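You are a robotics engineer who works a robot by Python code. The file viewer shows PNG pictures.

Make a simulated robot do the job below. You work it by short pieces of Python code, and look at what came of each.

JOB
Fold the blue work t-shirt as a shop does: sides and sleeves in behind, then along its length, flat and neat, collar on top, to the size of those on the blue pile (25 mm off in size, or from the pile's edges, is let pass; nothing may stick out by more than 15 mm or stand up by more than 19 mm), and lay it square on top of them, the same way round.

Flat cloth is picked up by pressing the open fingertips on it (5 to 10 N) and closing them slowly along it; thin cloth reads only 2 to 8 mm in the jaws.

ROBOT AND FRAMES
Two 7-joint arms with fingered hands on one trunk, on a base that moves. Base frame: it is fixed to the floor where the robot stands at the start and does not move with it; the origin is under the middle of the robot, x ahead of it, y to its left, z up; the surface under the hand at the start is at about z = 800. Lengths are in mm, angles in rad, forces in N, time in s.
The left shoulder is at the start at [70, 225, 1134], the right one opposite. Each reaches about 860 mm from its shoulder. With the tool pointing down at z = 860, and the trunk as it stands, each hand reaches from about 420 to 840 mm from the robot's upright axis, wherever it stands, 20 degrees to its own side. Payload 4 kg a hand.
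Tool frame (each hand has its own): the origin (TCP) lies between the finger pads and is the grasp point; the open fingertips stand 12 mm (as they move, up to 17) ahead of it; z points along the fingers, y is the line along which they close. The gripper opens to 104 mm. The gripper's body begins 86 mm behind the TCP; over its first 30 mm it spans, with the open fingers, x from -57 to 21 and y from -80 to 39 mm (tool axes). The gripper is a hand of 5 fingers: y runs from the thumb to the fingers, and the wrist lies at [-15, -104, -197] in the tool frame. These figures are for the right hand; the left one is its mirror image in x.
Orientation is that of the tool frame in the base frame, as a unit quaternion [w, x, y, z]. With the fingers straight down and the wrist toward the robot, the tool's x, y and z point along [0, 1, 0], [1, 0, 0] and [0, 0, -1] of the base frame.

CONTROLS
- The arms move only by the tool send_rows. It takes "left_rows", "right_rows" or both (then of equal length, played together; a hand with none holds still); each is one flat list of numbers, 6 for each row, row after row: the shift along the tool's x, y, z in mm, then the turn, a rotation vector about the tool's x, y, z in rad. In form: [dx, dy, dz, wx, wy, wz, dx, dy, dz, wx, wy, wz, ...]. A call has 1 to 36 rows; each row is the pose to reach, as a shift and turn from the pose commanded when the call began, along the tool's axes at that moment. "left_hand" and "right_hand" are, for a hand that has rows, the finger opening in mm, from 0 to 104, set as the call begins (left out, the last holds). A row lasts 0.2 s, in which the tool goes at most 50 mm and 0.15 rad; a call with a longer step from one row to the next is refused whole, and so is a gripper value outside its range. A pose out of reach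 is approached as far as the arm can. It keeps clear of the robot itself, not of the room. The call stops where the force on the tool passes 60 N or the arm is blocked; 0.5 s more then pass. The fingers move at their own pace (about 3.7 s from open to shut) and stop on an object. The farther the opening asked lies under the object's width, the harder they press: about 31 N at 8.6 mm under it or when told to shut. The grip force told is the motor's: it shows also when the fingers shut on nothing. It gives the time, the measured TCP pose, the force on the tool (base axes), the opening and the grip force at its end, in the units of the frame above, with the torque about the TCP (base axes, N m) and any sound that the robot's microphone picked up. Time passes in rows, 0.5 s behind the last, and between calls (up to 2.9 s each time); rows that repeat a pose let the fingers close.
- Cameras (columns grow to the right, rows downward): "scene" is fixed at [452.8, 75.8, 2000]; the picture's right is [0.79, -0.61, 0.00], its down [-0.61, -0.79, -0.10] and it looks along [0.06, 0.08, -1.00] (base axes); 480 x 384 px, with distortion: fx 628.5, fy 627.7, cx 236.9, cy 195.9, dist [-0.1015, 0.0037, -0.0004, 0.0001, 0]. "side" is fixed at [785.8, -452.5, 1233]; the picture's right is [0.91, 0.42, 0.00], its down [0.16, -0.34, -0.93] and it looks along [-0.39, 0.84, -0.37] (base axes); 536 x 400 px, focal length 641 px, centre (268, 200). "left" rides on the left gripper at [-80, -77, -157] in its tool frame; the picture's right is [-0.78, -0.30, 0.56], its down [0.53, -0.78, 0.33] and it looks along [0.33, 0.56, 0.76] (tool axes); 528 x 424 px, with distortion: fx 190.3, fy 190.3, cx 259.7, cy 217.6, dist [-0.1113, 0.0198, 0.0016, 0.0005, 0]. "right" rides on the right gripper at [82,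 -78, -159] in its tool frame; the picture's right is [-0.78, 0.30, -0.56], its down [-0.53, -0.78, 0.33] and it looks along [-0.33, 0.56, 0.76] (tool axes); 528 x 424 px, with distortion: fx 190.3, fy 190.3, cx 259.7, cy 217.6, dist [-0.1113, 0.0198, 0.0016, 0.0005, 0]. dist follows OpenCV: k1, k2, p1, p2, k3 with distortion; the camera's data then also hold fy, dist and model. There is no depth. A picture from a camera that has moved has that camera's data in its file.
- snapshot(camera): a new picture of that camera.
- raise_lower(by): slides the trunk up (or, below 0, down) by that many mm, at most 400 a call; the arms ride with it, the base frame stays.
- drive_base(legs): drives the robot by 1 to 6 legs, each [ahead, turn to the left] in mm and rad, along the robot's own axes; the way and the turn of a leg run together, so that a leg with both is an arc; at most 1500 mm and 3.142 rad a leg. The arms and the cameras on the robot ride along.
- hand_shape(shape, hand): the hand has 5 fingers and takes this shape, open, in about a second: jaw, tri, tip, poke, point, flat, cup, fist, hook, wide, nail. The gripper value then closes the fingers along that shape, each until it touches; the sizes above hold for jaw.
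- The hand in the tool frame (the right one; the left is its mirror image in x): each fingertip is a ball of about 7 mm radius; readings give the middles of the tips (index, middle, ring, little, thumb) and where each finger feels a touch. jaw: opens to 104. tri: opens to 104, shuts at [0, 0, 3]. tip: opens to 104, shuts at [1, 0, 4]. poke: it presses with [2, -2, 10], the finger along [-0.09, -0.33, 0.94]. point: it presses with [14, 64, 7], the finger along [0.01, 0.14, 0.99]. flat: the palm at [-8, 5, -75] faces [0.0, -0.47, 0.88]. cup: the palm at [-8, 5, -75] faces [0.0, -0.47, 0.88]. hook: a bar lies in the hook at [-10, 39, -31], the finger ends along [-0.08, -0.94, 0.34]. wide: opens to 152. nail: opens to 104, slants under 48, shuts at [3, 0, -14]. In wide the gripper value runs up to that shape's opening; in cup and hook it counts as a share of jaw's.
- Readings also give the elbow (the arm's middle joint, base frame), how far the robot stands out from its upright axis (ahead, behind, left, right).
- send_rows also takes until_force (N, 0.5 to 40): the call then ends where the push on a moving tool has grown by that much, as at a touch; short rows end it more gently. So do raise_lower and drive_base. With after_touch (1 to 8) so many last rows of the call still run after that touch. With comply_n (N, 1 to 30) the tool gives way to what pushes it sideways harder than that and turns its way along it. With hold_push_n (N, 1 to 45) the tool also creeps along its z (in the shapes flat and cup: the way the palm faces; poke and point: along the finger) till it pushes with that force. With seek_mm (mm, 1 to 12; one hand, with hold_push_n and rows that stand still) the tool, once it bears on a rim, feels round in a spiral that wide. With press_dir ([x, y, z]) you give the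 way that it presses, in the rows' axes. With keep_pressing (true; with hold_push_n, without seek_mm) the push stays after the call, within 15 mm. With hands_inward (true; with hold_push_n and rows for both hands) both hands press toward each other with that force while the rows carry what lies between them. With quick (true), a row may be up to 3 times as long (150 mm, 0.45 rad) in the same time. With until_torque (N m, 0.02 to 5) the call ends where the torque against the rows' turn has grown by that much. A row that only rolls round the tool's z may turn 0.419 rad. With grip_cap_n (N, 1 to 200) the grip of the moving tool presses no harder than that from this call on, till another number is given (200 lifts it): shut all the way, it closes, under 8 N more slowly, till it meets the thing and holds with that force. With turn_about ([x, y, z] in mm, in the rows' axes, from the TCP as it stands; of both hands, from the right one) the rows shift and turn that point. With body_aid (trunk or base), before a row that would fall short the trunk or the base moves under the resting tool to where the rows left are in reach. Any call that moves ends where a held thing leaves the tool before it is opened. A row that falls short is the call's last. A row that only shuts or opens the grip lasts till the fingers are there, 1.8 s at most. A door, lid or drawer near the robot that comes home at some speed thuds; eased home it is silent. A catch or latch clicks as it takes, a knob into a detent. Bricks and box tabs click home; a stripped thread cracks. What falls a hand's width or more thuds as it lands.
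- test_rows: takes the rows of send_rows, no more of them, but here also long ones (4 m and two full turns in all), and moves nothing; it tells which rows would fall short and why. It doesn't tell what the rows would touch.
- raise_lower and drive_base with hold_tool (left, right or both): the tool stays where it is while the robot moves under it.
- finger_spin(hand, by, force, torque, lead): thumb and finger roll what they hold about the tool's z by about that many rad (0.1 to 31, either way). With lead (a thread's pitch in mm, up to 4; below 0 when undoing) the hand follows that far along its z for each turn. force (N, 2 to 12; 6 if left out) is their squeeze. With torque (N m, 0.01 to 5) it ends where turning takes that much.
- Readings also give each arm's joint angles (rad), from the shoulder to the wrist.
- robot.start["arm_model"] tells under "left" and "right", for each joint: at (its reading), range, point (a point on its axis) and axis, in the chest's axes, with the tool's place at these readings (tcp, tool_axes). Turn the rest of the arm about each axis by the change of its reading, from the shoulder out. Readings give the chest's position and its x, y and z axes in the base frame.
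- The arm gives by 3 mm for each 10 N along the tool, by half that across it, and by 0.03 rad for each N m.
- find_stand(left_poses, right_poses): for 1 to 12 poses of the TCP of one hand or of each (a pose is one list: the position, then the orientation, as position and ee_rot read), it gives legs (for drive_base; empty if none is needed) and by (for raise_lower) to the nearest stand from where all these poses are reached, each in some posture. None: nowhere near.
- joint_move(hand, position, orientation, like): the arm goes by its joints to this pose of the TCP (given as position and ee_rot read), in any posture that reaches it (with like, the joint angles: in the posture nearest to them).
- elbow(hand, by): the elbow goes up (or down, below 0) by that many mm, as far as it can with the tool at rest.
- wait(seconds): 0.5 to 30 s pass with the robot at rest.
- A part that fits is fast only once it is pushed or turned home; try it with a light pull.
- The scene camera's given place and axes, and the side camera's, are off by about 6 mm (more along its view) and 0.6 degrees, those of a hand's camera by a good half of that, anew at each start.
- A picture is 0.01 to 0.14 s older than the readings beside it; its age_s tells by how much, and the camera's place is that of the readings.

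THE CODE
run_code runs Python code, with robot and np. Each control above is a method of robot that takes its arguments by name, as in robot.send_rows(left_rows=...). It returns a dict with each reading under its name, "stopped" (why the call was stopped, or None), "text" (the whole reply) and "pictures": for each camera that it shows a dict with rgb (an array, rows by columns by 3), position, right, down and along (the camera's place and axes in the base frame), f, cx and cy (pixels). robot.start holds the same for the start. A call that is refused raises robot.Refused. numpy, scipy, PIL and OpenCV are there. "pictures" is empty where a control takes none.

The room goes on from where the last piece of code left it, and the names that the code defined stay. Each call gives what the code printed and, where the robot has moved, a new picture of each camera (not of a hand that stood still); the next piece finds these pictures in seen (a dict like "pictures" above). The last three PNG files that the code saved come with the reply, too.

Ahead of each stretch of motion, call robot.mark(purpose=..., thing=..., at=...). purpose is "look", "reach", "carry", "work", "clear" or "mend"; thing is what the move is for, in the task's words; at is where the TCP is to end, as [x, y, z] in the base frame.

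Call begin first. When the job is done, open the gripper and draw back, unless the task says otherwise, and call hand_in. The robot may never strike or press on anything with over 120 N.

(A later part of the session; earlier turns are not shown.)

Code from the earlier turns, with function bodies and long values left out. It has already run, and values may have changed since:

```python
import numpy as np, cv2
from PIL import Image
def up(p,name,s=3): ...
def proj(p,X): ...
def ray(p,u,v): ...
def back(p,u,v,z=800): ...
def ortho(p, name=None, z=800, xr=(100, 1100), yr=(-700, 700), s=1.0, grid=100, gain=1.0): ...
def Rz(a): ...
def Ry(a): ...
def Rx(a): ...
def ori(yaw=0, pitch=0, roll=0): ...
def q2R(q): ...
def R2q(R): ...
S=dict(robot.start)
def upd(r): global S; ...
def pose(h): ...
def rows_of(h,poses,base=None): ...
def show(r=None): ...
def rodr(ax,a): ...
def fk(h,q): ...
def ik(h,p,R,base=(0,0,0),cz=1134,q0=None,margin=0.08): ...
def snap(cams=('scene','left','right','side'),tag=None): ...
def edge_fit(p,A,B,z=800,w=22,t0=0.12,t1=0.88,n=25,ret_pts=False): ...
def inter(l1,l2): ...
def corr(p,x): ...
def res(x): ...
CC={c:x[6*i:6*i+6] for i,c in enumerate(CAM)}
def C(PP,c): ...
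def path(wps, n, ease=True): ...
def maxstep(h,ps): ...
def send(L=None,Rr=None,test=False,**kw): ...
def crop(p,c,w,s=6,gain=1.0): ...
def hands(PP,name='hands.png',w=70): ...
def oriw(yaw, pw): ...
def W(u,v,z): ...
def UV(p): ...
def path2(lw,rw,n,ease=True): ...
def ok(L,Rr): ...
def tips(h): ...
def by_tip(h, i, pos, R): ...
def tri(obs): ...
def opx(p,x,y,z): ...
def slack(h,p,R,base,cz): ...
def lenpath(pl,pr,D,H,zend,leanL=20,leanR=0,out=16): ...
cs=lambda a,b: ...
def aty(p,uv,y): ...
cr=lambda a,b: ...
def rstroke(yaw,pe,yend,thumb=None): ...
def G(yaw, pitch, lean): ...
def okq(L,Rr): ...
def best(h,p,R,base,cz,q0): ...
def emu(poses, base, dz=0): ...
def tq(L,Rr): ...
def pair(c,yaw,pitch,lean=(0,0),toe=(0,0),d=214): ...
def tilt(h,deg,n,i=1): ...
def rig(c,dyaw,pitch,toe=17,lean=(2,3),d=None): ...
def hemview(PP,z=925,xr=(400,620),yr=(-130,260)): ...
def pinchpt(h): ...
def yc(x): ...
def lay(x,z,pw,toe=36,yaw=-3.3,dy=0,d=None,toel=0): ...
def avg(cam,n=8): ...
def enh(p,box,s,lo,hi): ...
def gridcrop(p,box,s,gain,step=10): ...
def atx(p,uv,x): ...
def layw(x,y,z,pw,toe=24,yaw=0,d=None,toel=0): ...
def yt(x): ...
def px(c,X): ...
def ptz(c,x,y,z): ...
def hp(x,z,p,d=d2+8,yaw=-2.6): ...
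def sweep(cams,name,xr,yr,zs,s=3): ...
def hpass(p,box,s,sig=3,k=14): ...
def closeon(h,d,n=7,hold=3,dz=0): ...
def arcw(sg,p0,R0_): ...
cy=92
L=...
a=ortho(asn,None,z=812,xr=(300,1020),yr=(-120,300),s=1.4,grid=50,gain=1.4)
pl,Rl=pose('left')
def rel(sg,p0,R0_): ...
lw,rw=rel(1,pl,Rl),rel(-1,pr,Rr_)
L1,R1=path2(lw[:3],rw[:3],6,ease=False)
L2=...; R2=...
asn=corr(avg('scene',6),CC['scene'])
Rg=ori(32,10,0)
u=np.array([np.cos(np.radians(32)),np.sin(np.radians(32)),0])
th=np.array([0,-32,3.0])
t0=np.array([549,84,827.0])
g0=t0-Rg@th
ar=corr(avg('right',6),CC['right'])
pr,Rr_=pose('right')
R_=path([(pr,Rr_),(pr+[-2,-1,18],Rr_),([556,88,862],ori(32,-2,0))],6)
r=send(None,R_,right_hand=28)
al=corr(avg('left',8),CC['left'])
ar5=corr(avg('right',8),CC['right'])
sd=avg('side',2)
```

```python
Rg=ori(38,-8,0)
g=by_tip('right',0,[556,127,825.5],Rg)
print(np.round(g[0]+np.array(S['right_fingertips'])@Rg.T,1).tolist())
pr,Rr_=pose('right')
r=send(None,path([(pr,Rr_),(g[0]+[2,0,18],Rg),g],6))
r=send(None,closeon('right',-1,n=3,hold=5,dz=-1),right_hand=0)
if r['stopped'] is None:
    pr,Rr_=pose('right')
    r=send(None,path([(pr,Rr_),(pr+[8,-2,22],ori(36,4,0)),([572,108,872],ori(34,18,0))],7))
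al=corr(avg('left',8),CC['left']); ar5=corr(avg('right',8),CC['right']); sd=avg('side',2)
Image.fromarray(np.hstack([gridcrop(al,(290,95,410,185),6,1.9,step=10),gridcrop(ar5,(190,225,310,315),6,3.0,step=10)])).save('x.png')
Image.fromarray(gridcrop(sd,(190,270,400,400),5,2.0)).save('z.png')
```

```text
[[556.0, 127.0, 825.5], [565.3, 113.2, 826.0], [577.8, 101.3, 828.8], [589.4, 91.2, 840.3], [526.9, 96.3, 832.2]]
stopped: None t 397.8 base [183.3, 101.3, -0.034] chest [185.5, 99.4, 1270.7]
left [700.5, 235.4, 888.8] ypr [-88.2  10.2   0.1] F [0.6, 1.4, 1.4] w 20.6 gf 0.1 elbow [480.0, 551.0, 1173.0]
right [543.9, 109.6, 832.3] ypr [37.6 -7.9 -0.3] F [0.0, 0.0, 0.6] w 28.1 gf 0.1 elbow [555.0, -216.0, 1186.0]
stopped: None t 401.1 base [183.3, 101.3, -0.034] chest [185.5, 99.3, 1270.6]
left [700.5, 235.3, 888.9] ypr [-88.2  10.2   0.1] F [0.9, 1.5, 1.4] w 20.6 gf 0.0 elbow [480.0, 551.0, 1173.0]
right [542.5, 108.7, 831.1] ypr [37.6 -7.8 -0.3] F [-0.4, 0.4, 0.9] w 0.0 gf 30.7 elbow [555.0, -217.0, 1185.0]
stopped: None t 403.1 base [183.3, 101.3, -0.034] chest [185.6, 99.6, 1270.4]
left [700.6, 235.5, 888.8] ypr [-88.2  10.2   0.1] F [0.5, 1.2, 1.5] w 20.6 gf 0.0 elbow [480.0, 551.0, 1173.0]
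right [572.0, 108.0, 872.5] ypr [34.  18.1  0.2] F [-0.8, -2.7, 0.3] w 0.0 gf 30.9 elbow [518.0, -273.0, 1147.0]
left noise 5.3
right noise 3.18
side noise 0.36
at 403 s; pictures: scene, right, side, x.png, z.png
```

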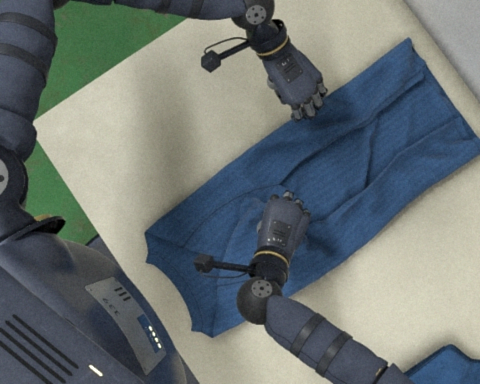

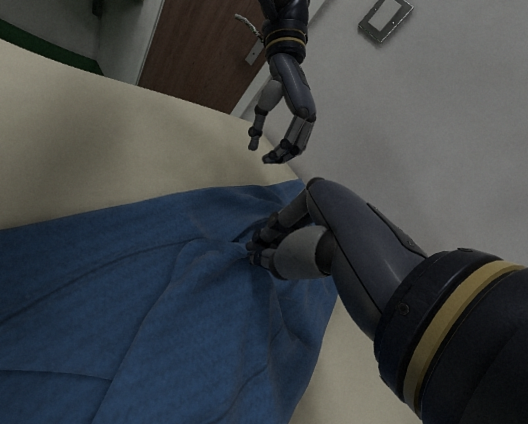

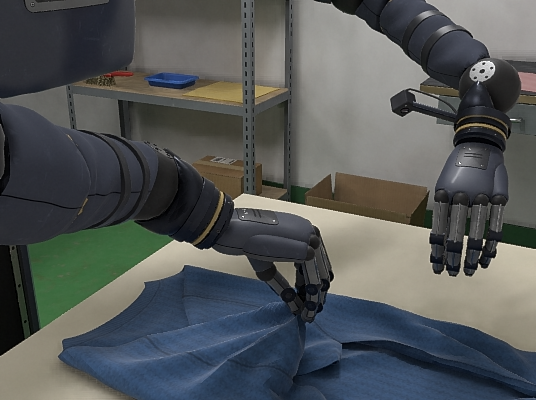

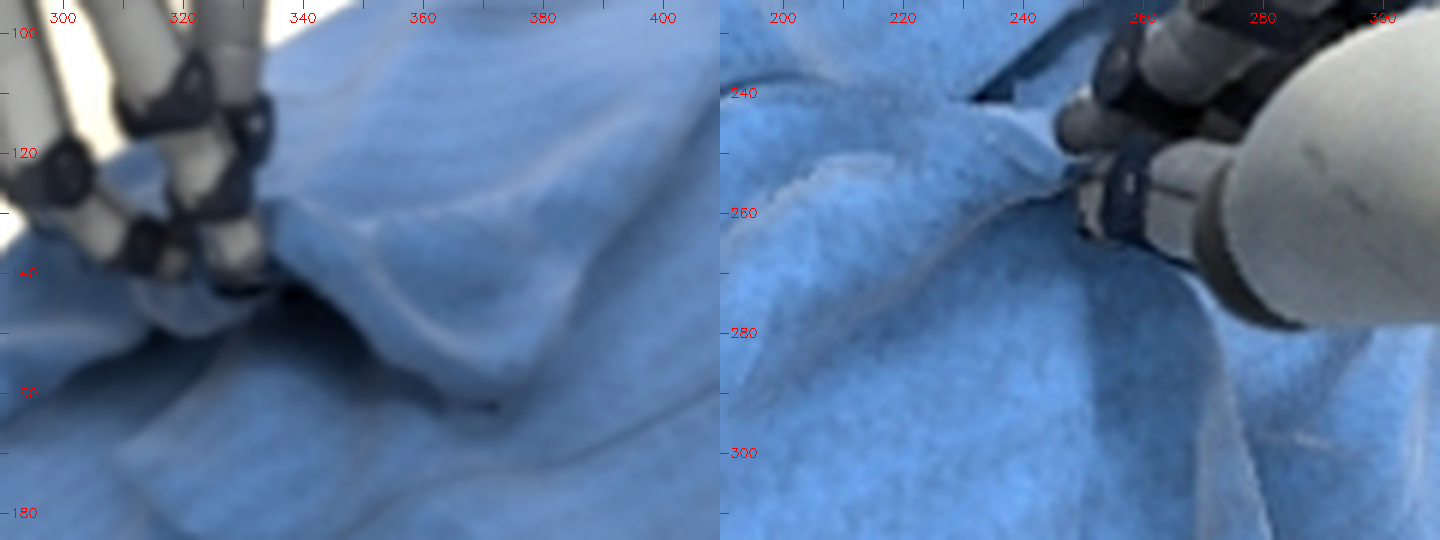

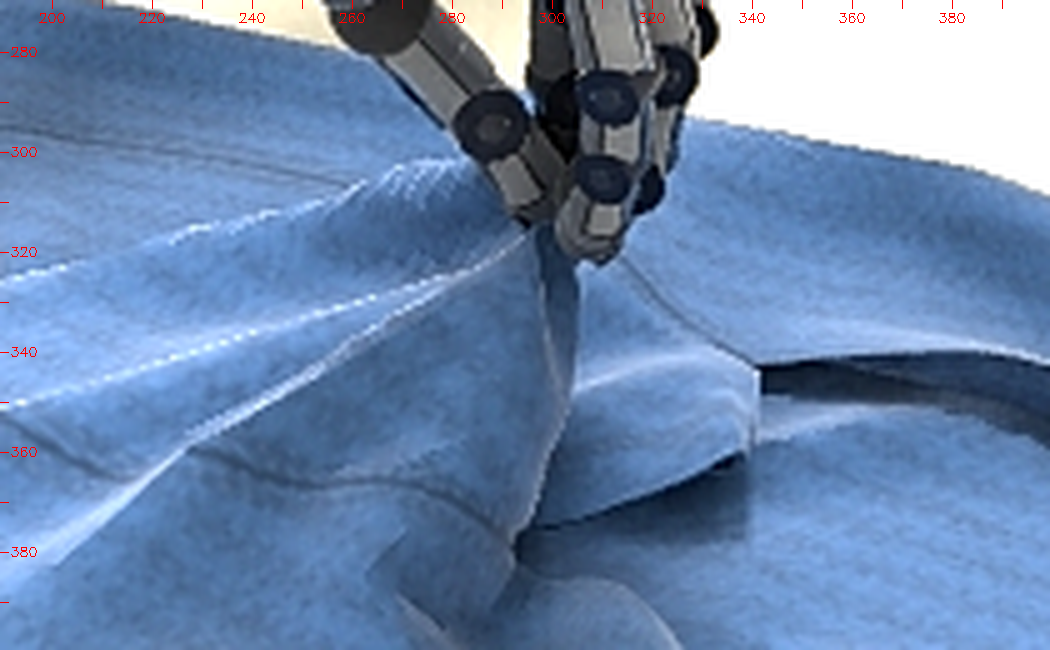

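```python
asn=corr(avg('scene',6),CC['scene'])
ortho(asn,'o.png',z=812,xr=(290,700),yr=(-100,280),s=2.4,grid=50,gain=1.4)
Image.fromarray(gridcrop(ar5,(130,180,360,424),4,3.0,step=20)).save('x.png')
for uv in [(312,141),(320,150),(333,146),(338,141)]:
    print(uv,[atx(al,uv,x).tolist() for x in (565,580,595)])
```

```text
scene noise 2.26
(312, 141) [[565.0, -249.0, 633.0], [580.0, -69.0, 756.0], [595.0, 111.0, 879.0]]
(320, 150) [[565.0, -170.0, 642.0], [580.0, -14.0, 762.0], [595.0, 142.0, 882.0]]
(333, 146) [[565.0, 59.0, 809.0], [580.0, 145.0, 878.0], [595.0, 231.0, 947.0]]
(338, 141) [[565.0, 110.0, 852.0], [580.0, 181.0, 908.0], [595.0, 251.0, 964.0]]
at 403 s; pictures: o.png, x.png
```

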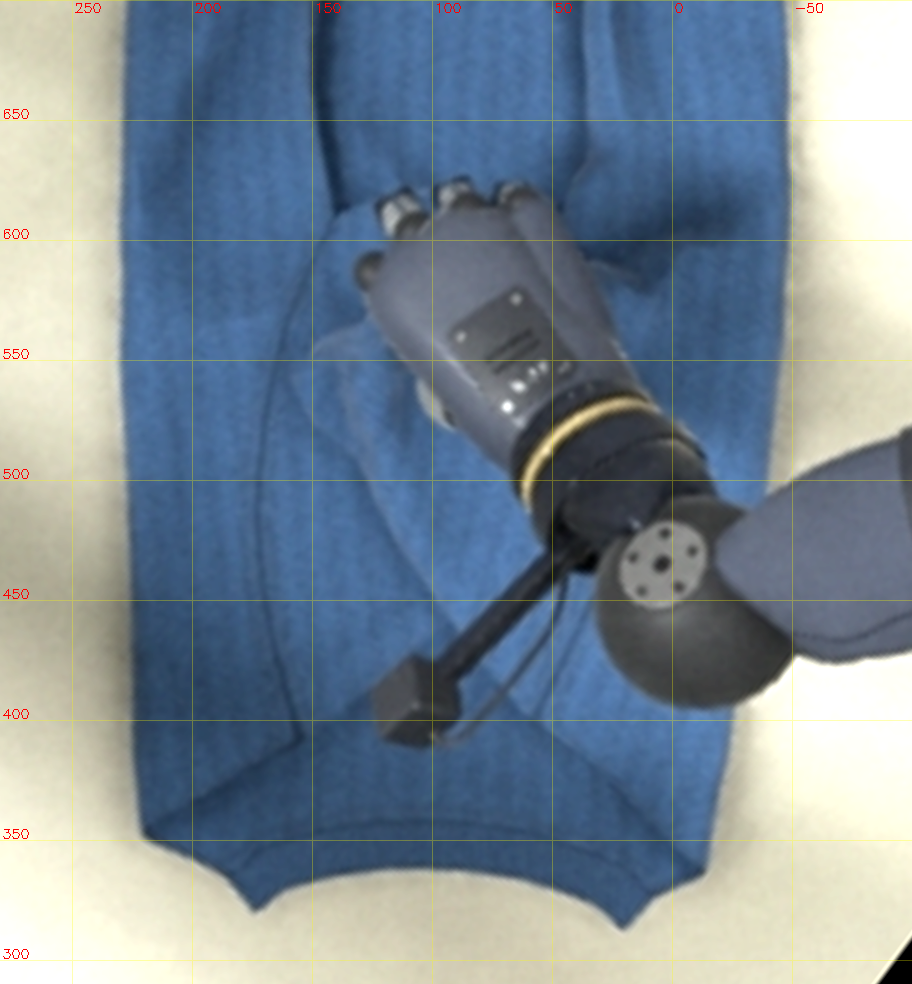

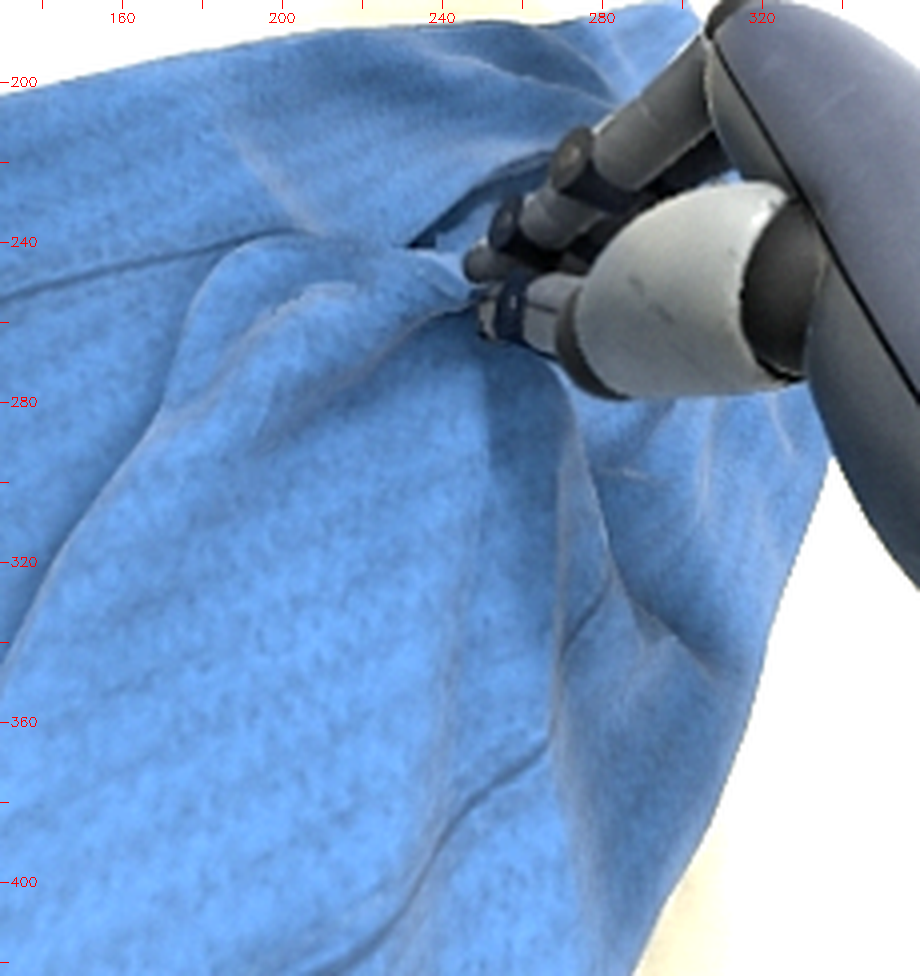

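```python
pr,Rr_=pose('right')
r=send(None,path([(pr,Rr_),([552,98,884],ori(34,20,0)),([522,88,890],ori(36,22,0))],7))
al=corr(avg('left',8),CC['left']); ar5=corr(avg('right',4),CC['right']); sd=avg('side',2); asn=corr(avg('scene',6),CC['scene'])
ortho(asn,'o.png',z=812,xr=(290,700),yr=(-100,280),s=2.0,grid=50,gain=1.4)
Image.fromarray(gridcrop(al,(290,80,430,190),7,1.9,step=10)).save('x.png')
Image.fromarray(gridcrop(sd,(190,270,400,400),5,2.0)).save('z.png')
```

```text
stopped: None t 405.1 base [183.3, 101.3, -0.034] chest [185.4, 99.2, 1270.2]
left [700.4, 235.2, 888.9] ypr [-88.2  10.2   0.1] F [0.6, 1.0, 1.6] w 20.6 gf 0.0 elbow [480.0, 551.0, 1173.0]
right [522.3, 87.8, 889.6] ypr [35.8 21.9  0. ] F [-0.4, -1.6, 1.2] w 0.0 gf 30.8 elbow [498.0, -298.0, 1136.0]
left noise 5.83
right noise 3.95
side noise 0.36
scene noise 2.26
at 405 s; pictures: scene, right, side, o.png, x.png, z.png
```

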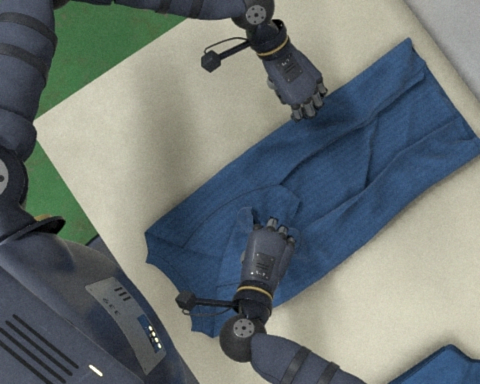

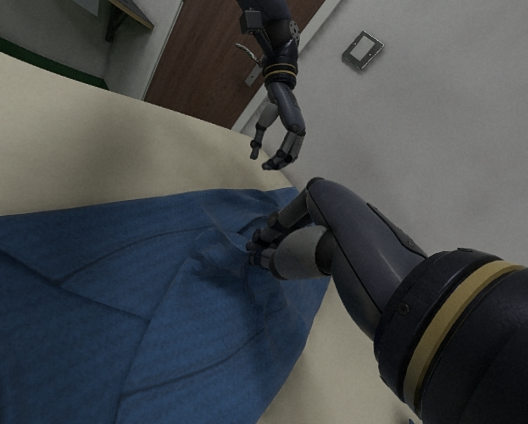

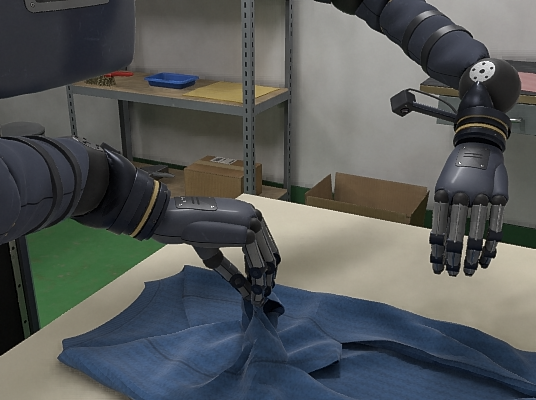

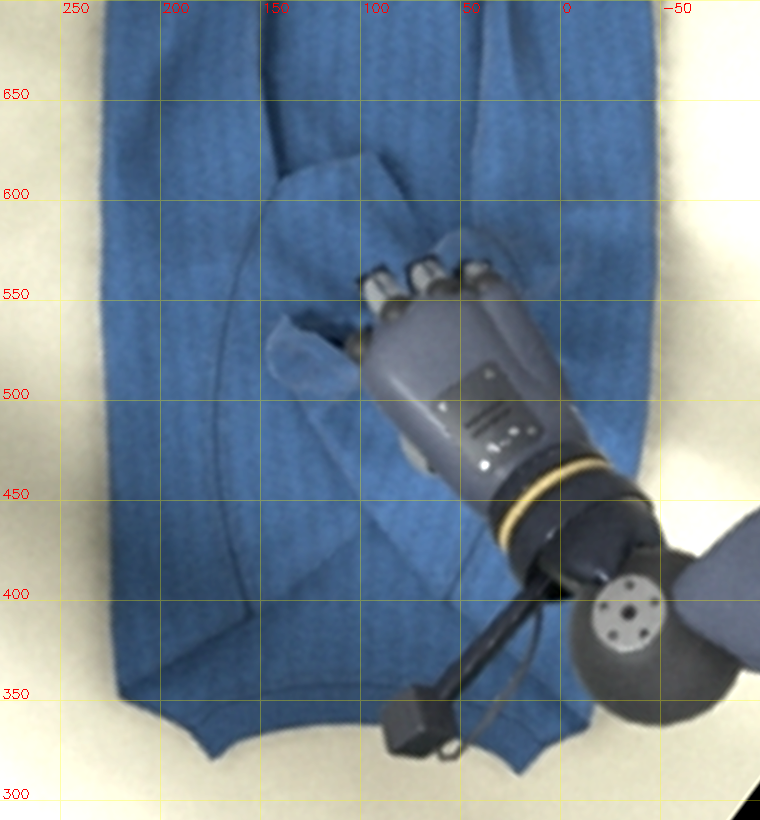

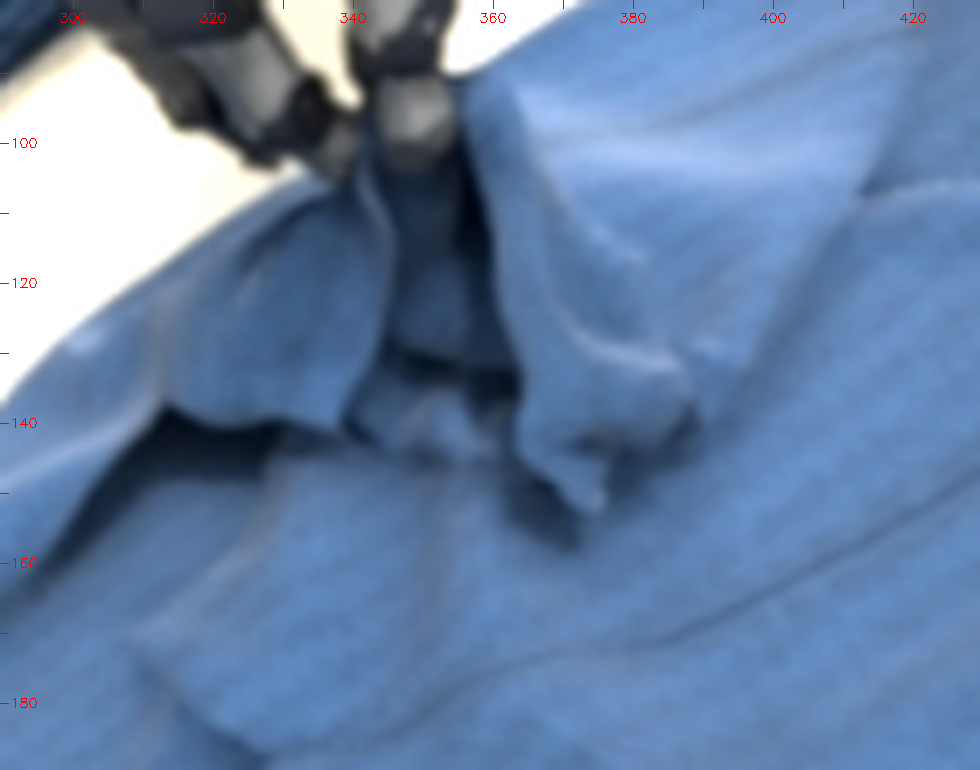

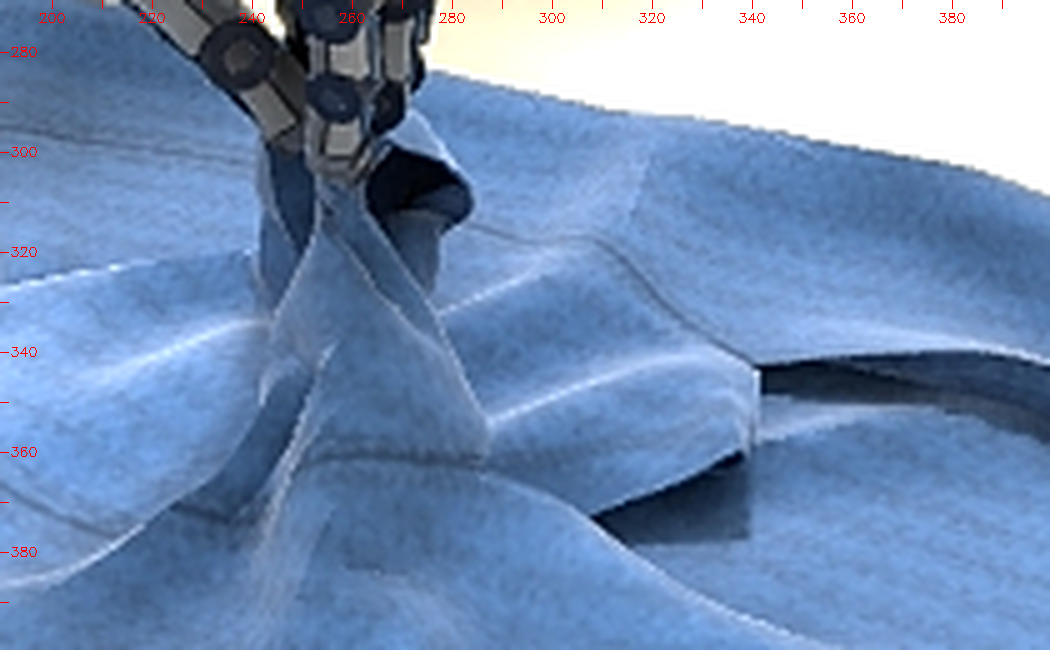

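```python
sdc=corr(sd,CC['side'])
Image.fromarray(gridcrop(asn,(220,180,320,260),10,1.8)).save('y.png')
Image.fromarray(gridcrop(ar5,(160,200,330,360),6,3.0)).save('x.png')
for uv in [(375,152),(364,145),(387,135),(372,128)]:
    print(uv,[(aty(al,uv,y).tolist(),proj(sdc,aty(al,uv,y)).round().tolist(),proj(asn,aty(al,uv,y)).round().tolist(),proj(ar5,aty(al,uv,y)).round().tolist()) for y in (120,135,150)])
for uv in [(339,141),(312,138)]:
    print(uv,[(aty(al,uv,y).tolist(),proj(sdc,aty(al,uv,y)).round().tolist(),proj(asn,aty(al,uv,y)).round().tolist(),proj(ar5,aty(al,uv,y)).round().tolist()) for y in (50,65,80)])
```

```text
(375, 152) [([526.0, 120.0, 803.0], [266.0, 339.0], [250.0, 219.0], [203.0, 265.0]), ([532.0, 135.0, 819.0], [276.0, 322.0], [248.0, 211.0], [206.0, 247.0]), ([538.0, 150.0, 834.0], [286.0, 306.0], [246.0, 202.0], [209.0, 230.0])]
(364, 145) [([537.0, 120.0, 827.0], [275.0, 324.0], [255.0, 215.0], [218.0, 253.0]), ([543.0, 135.0, 841.0], [285.0, 308.0], [253.0, 206.0], [221.0, 236.0]), ([548.0, 150.0, 855.0], [295.0, 292.0], [250.0, 197.0], [223.0, 219.0])]
(387, 135) [([503.0, 120.0, 819.0], [248.0, 323.0], [240.0, 226.0], [195.0, 266.0]), ([511.0, 135.0, 833.0], [260.0, 308.0], [239.0, 217.0], [199.0, 247.0]), ([518.0, 150.0, 848.0], [271.0, 292.0], [237.0, 207.0], [202.0, 228.0])]
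(372, 128) [([520.0, 120.0, 845.0], [262.0, 307.0], [248.0, 220.0], [216.0, 250.0]), ([526.0, 135.0, 858.0], [272.0, 292.0], [246.0, 211.0], [218.0, 232.0]), ([533.0, 150.0, 871.0], [283.0, 277.0], [244.0, 201.0], [221.0, 213.0])]
(339, 141) [([551.0, 50.0, 803.0], [260.0, 380.0], [283.0, 241.0], [246.0, 301.0]), ([554.0, 65.0, 815.0], [269.0, 363.0], [280.0, 233.0], [246.0, 287.0]), ([557.0, 80.0, 827.0], [277.0, 347.0], [276.0, 226.0], [246.0, 273.0])]
(312, 138) [([587.0, 50.0, 842.0], [293.0, 357.0], [300.0, 228.0], [277.0, 277.0]), ([589.0, 65.0, 852.0], [300.0, 342.0], [296.0, 221.0], [276.0, 264.0]), ([590.0, 80.0, 862.0], [307.0, 326.0], [292.0, 214.0], [275.0, 251.0])]
at 405 s; pictures: y.png, x.png
```

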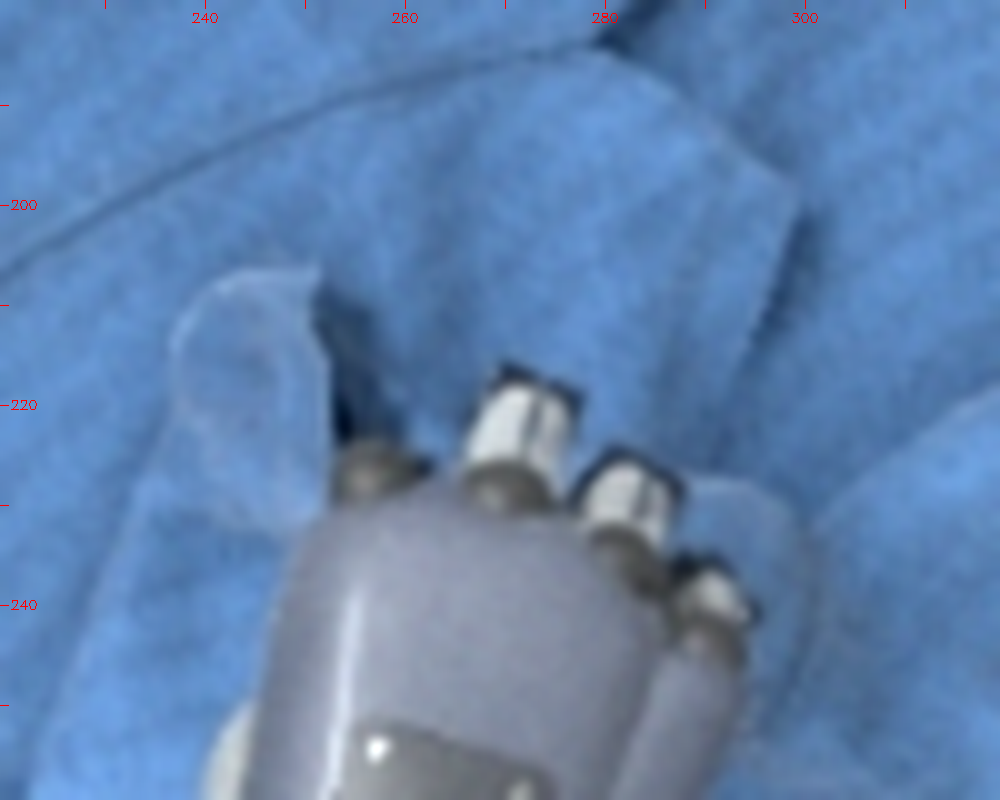

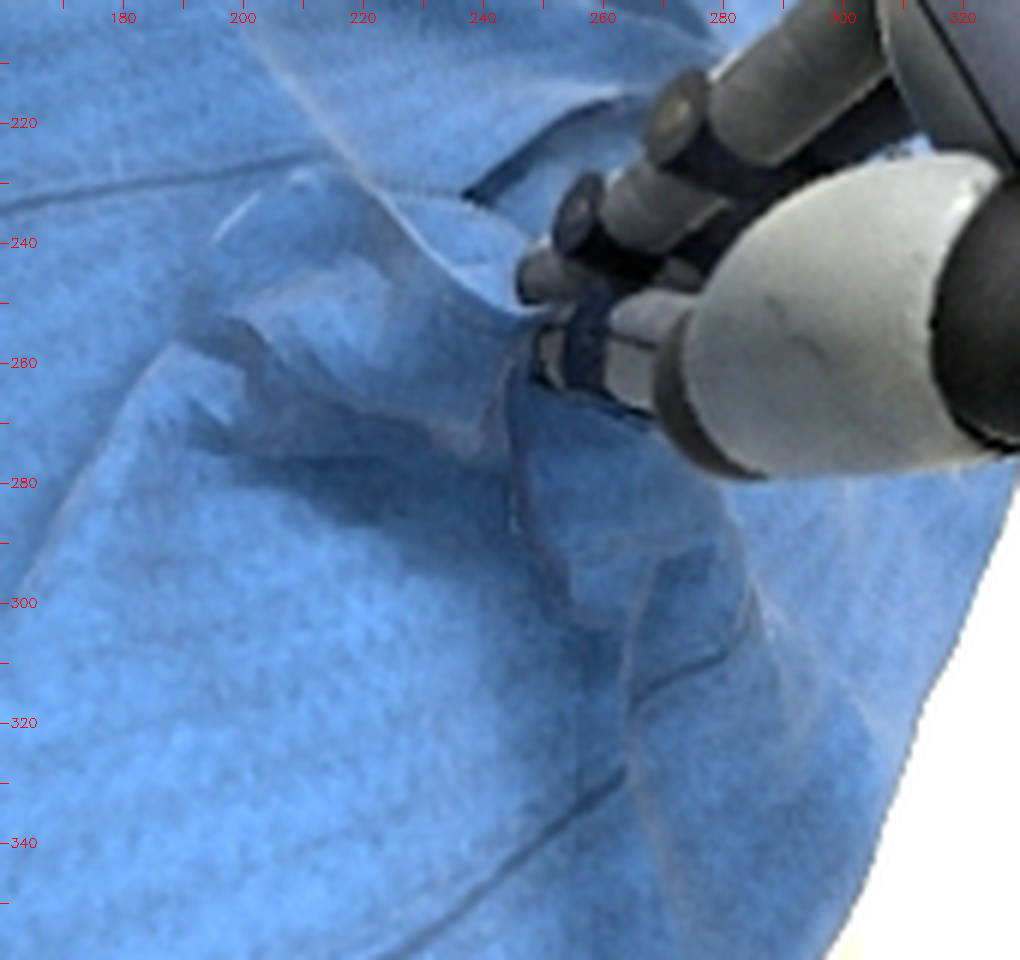

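```python
pr,Rr_=pose('right')
r=send(None,path([(pr,Rr_),([534,100,868],ori(38,18,0)),([548,112,838],ori(40,14,0))],6))
pl,Rl=pose('left'); pr,Rr_=pose('right')
R1=[(pr+[0,0,2*k],Rr_) for k in range(1,5)]+path([(pr+[0,0,8],Rr_),(pr+[6,-6,36],ori(44,14,0)),([580,60,885],ori(62,16,0))],8)
L1=[(pl,Rl)]*2+path([(pl,Rl),([560,200,890],ori(-92,14,0))],10)
robot.mark(purpose='reach',thing='cuff corners of the right sleeve',at=[580,60,885])
if ok(L1,R1): r=send(L1,R1,right_hand=26,left_hand=28)
al=corr(avg('left',8),CC['left']); ar=corr(avg('right',8),CC['right']); sd=corr(avg('side',2),CC['side'])
Image.fromarray(np.hstack([gridcrop(al,(240,140,380,280),5,1.9,step=10),gridcrop(ar,(140,170,280,310),5,3.0,step=10)])).save('x.png')
Image.fromarray(np.hstack([ortho(al,None,z=828,xr=(440,640),yr=(10,200),s=4,grid=25,gain=1.9),ortho(ar,None,z=828,xr=(440,640),yr=(10,200),s=4,grid=25,gain=3.0)])).save('y.png')
```

```text
stopped: None t 406.9 base [183.3, 101.3, -0.034] chest [185.5, 99.1, 1270.4]
left [700.5, 235.1, 888.9] ypr [-88.2  10.2   0.2] F [0.4, 0.9, 1.5] w 20.6 gf 0.0 elbow [480.0, 551.0, 1173.0]
right [548.3, 112.1, 838.2] ypr [40.1 14.1 -0.1] F [-1.6, -0.3, 0.4] w 0.0 gf 30.3 elbow [521.0, -262.0, 1142.0]
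['every row is in reach'] [(np.float64(18.0), 0.012), (np.float64(12.4), 0.071)]
stopped: None t 409.7 base [183.3, 101.3, -0.034] chest [185.4, 99.2, 1269.5]
left [560.1, 200.2, 890.4] ypr [-91.9  13.8  -0.3] F [1.0, -0.8, -1.8] w 27.3 gf 0.0 elbow [431.0, 592.0, 1178.0]
right [580.1, 59.4, 885.4] ypr [62.2 16.  -0.1] F [-0.5, -0.2, -2.1] w 28.1 gf 0.1 elbow [500.0, -337.1, 1225.0]
left noise 7.35
right noise 4.43
side noise 0.36
at 410 s; pictures: scene, right, left, side, x.png, y.png
```

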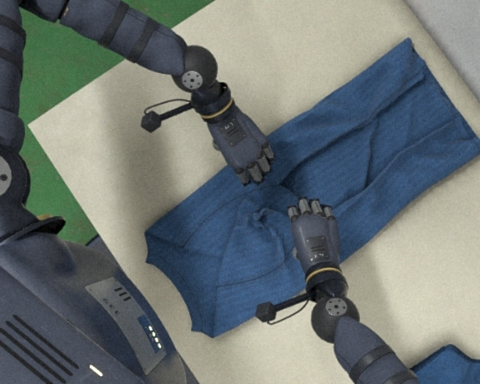

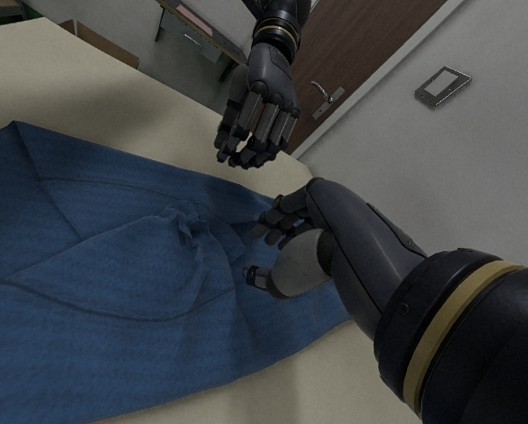

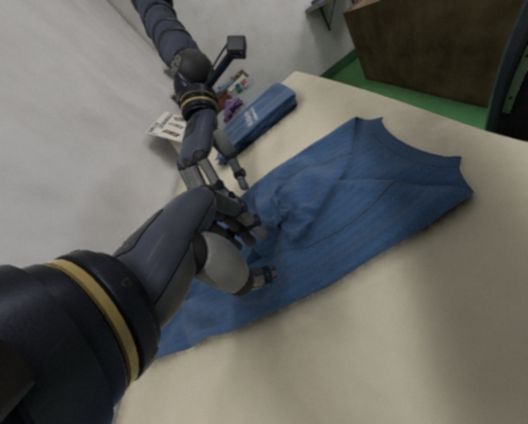

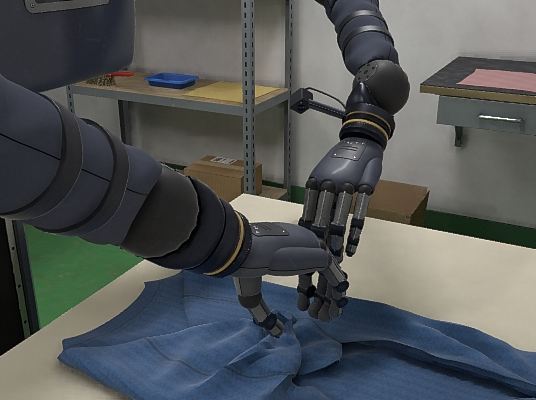

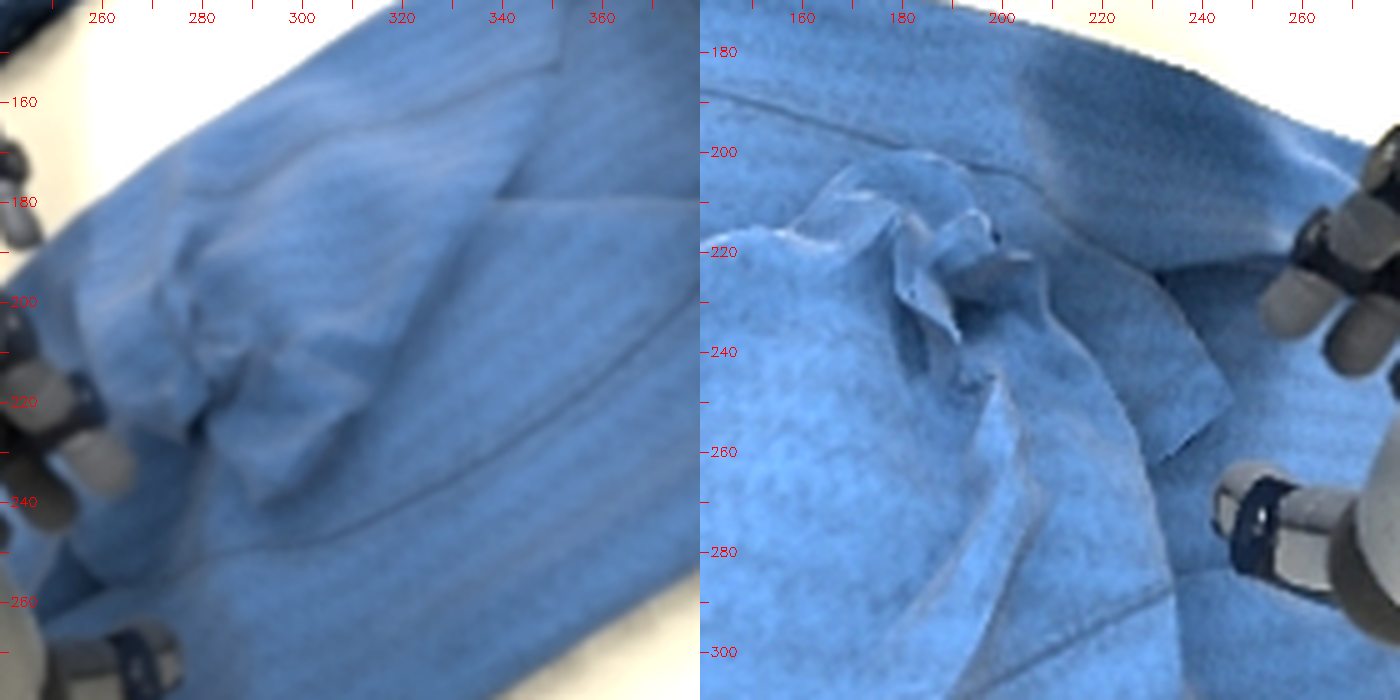

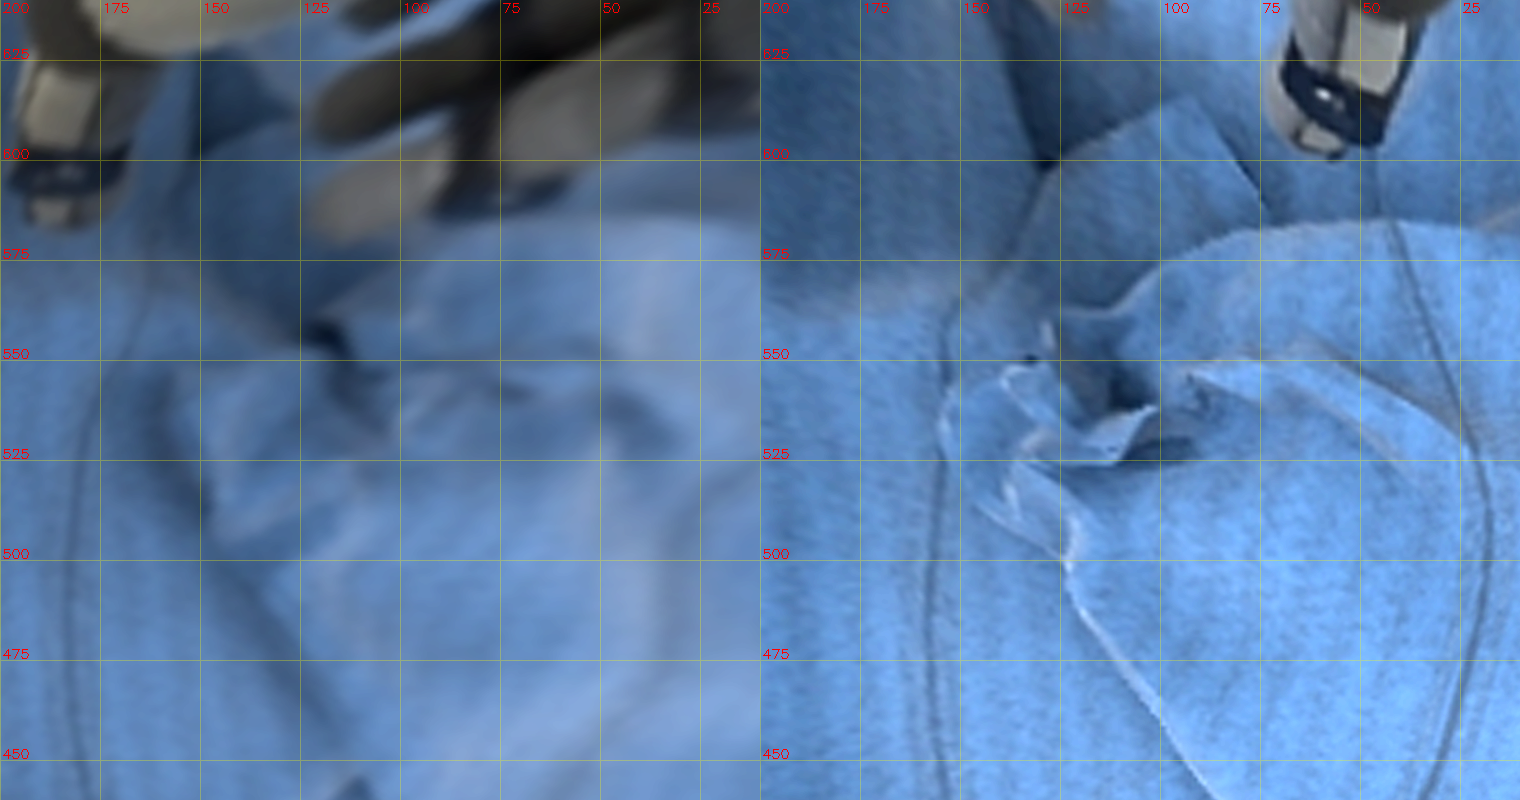

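```python
print(tri([(al,(292,240)),(ar,(189,201))]),tri([(al,(313,221)),(ar,(170,203))]))
Rg=ori(-92,14,0)
g=by_tip('left',4,[530,174,821.5],Rg)
print(np.round(g[0]+np.array(S['left_fingertips'])@Rg.T,1).tolist())
pl,Rl=pose('left'); pr,Rr_=pose('right')
robot.mark(purpose='mend',thing='right sleeve of the blue t-shirt',at=[530,152,830])
L,R_=path2([(pl,Rl),(g[0]+[4,8,24],Rg),g],[(pr,Rr_),([600,35,888],ori(60,14,0)),([615,15,888],ori(58,12,0))],7)
if ok(L,R_): r=send(L,R_)
PP=snap(('left','right'))
Image.fromarray(np.hstack([crop(PP['left'],(280,250),55,6,1.8),crop(PP['right'],(170,200),55,6,2.9)])).save('x.png')
```

```text
(array([542.5, 156.8, 826.7]), [3.3, 3.3]) (array([511.1, 146.3, 826.3]), [3.3, 3.3])
[[522.3, 131.1, 831.1], [539.1, 130.7, 831.3], [557.2, 131.3, 835.9], [571.0, 131.7, 846.7], [530.0, 174.0, 821.5]]
['every row is in reach'] [(np.float64(14.8), 0.002), (np.float64(11.9), 0.024)]
stopped: None t 411.6 base [183.3, 101.3, -0.034] chest [185.5, 99.3, 1269.2]
left [529.9, 152.7, 830.6] ypr [-92.   14.2   0.1] F [0.6, 1.2, -2.0] w 27.3 gf 0.0 elbow [455.0, 559.0, 1142.0]
right [614.7, 15.5, 887.5] ypr [57.8 11.9  0.2] F [-1.3, -0.4, -0.4] w 28.1 gf 0.1 elbow [497.0, -345.0, 1260.0]
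at 412 s; pictures: scene, right, left, side, x.png
```

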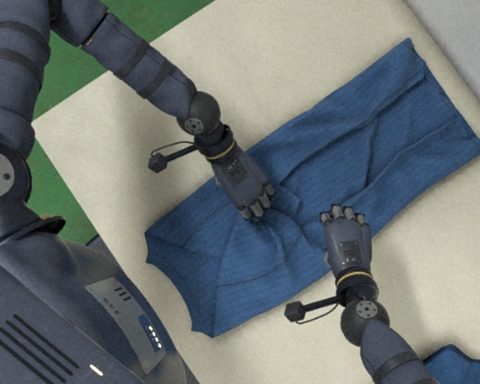

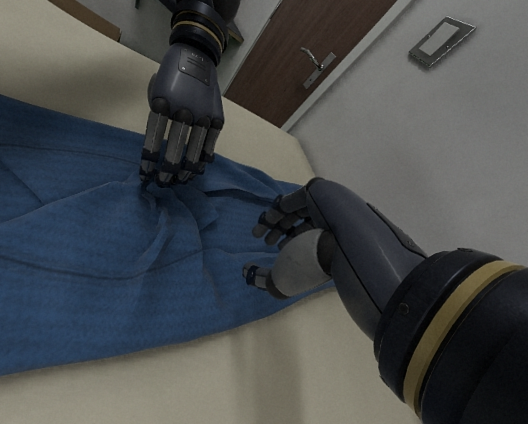

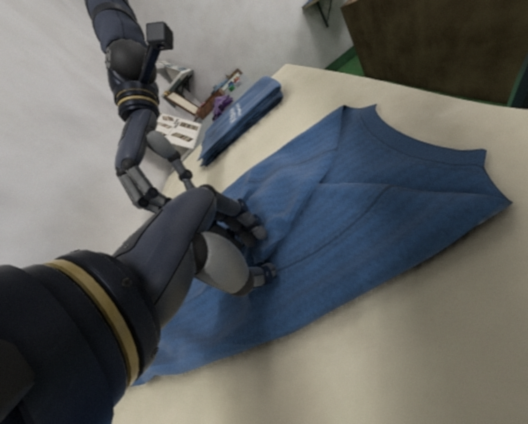

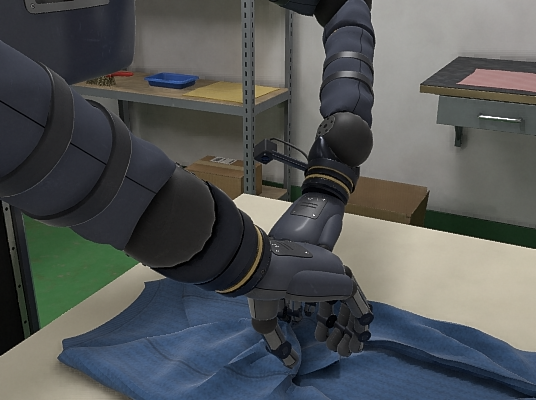

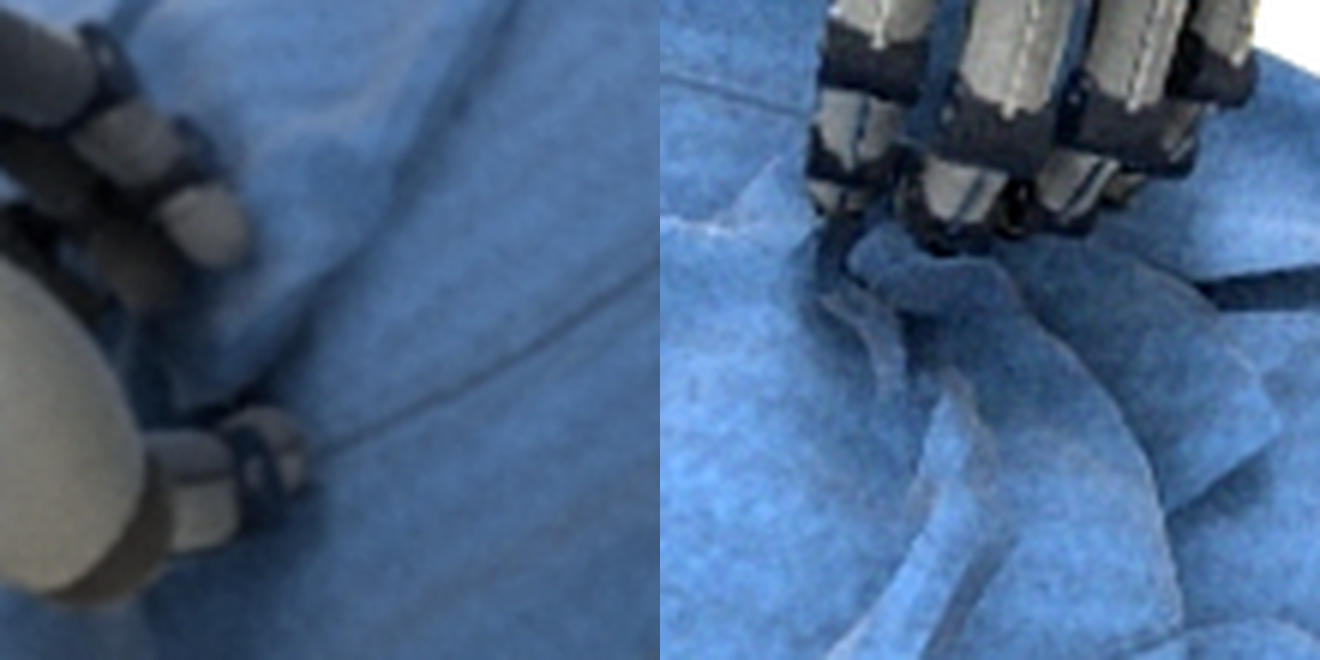

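```python
r=send(closeon('left',6,n=4,hold=4,dz=-1.5),None,left_hand=0)
if r['stopped'] is None:
    pl,Rl=pose('left'); pr,Rr_=pose('right')
    L,R_=path2([(pl,Rl),([524,135,868],ori(-90,20,0)),([505,90,925],ori(-88,26,0)),([488,50,950],ori(-86,30,0))],[(pr,Rr_),([630,0,885],ori(58,12,0)),([645,-20,880],ori(58,12,0)),([650,-30,880],ori(58,12,0))],11)
    if ok(L,R_): r=send(L,R_)
al=corr(avg('left',6),CC['left']); ar=corr(avg('right',8),CC['right']); sd=corr(avg('side',2),CC['side']); asn=corr(avg('scene',6),CC['scene'])
ortho(asn,'o.png',z=812,xr=(290,700),yr=(-100,280),s=2.0,grid=50,gain=1.4)
Image.fromarray(gridcrop(ar,(40,80,280,320),4,3.0,step=20)).save('x.png')
```

```text
stopped: None t 413.7 base [183.3, 101.3, -0.034] chest [185.4, 99.2, 1269.2]
left [529.8, 146.2, 828.9] ypr [-92.   14.2   0.1] F [-0.5, 0.1, -2.6] w 0.0 gf 30.9 elbow [459.0, 554.0, 1140.0]
right [614.6, 15.7, 887.4] ypr [57.8 11.9  0.1] F [-1.3, -0.5, -0.3] w 28.1 gf 0.0 elbow [497.0, -345.0, 1259.0]
['every row is in reach'] [(np.float64(19.6), 0.04), (np.float64(7.7), 0.002)]
stopped: None t 416.6 base [183.3, 101.3, -0.034] chest [185.4, 99.2, 1269.7]
left [487.5, 49.7, 949.7] ypr [-86.1  30.   -0.1] F [0.2, 2.0, -1.2] w 0.0 gf 3.2 elbow [442.0, 544.0, 1104.0]
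right [650.2, -30.1, 880.1] ypr [57.8 11.9  0.1] F [0.9, -0.8, -1.8] w 28.1 gf 0.0 elbow [478.0, -365.0, 1258.0]
left noise 3.93
right noise 3.35
side noise 0.36
scene noise 2.25
at 417 s; pictures: scene, right, left, side, o.png, x.png
```

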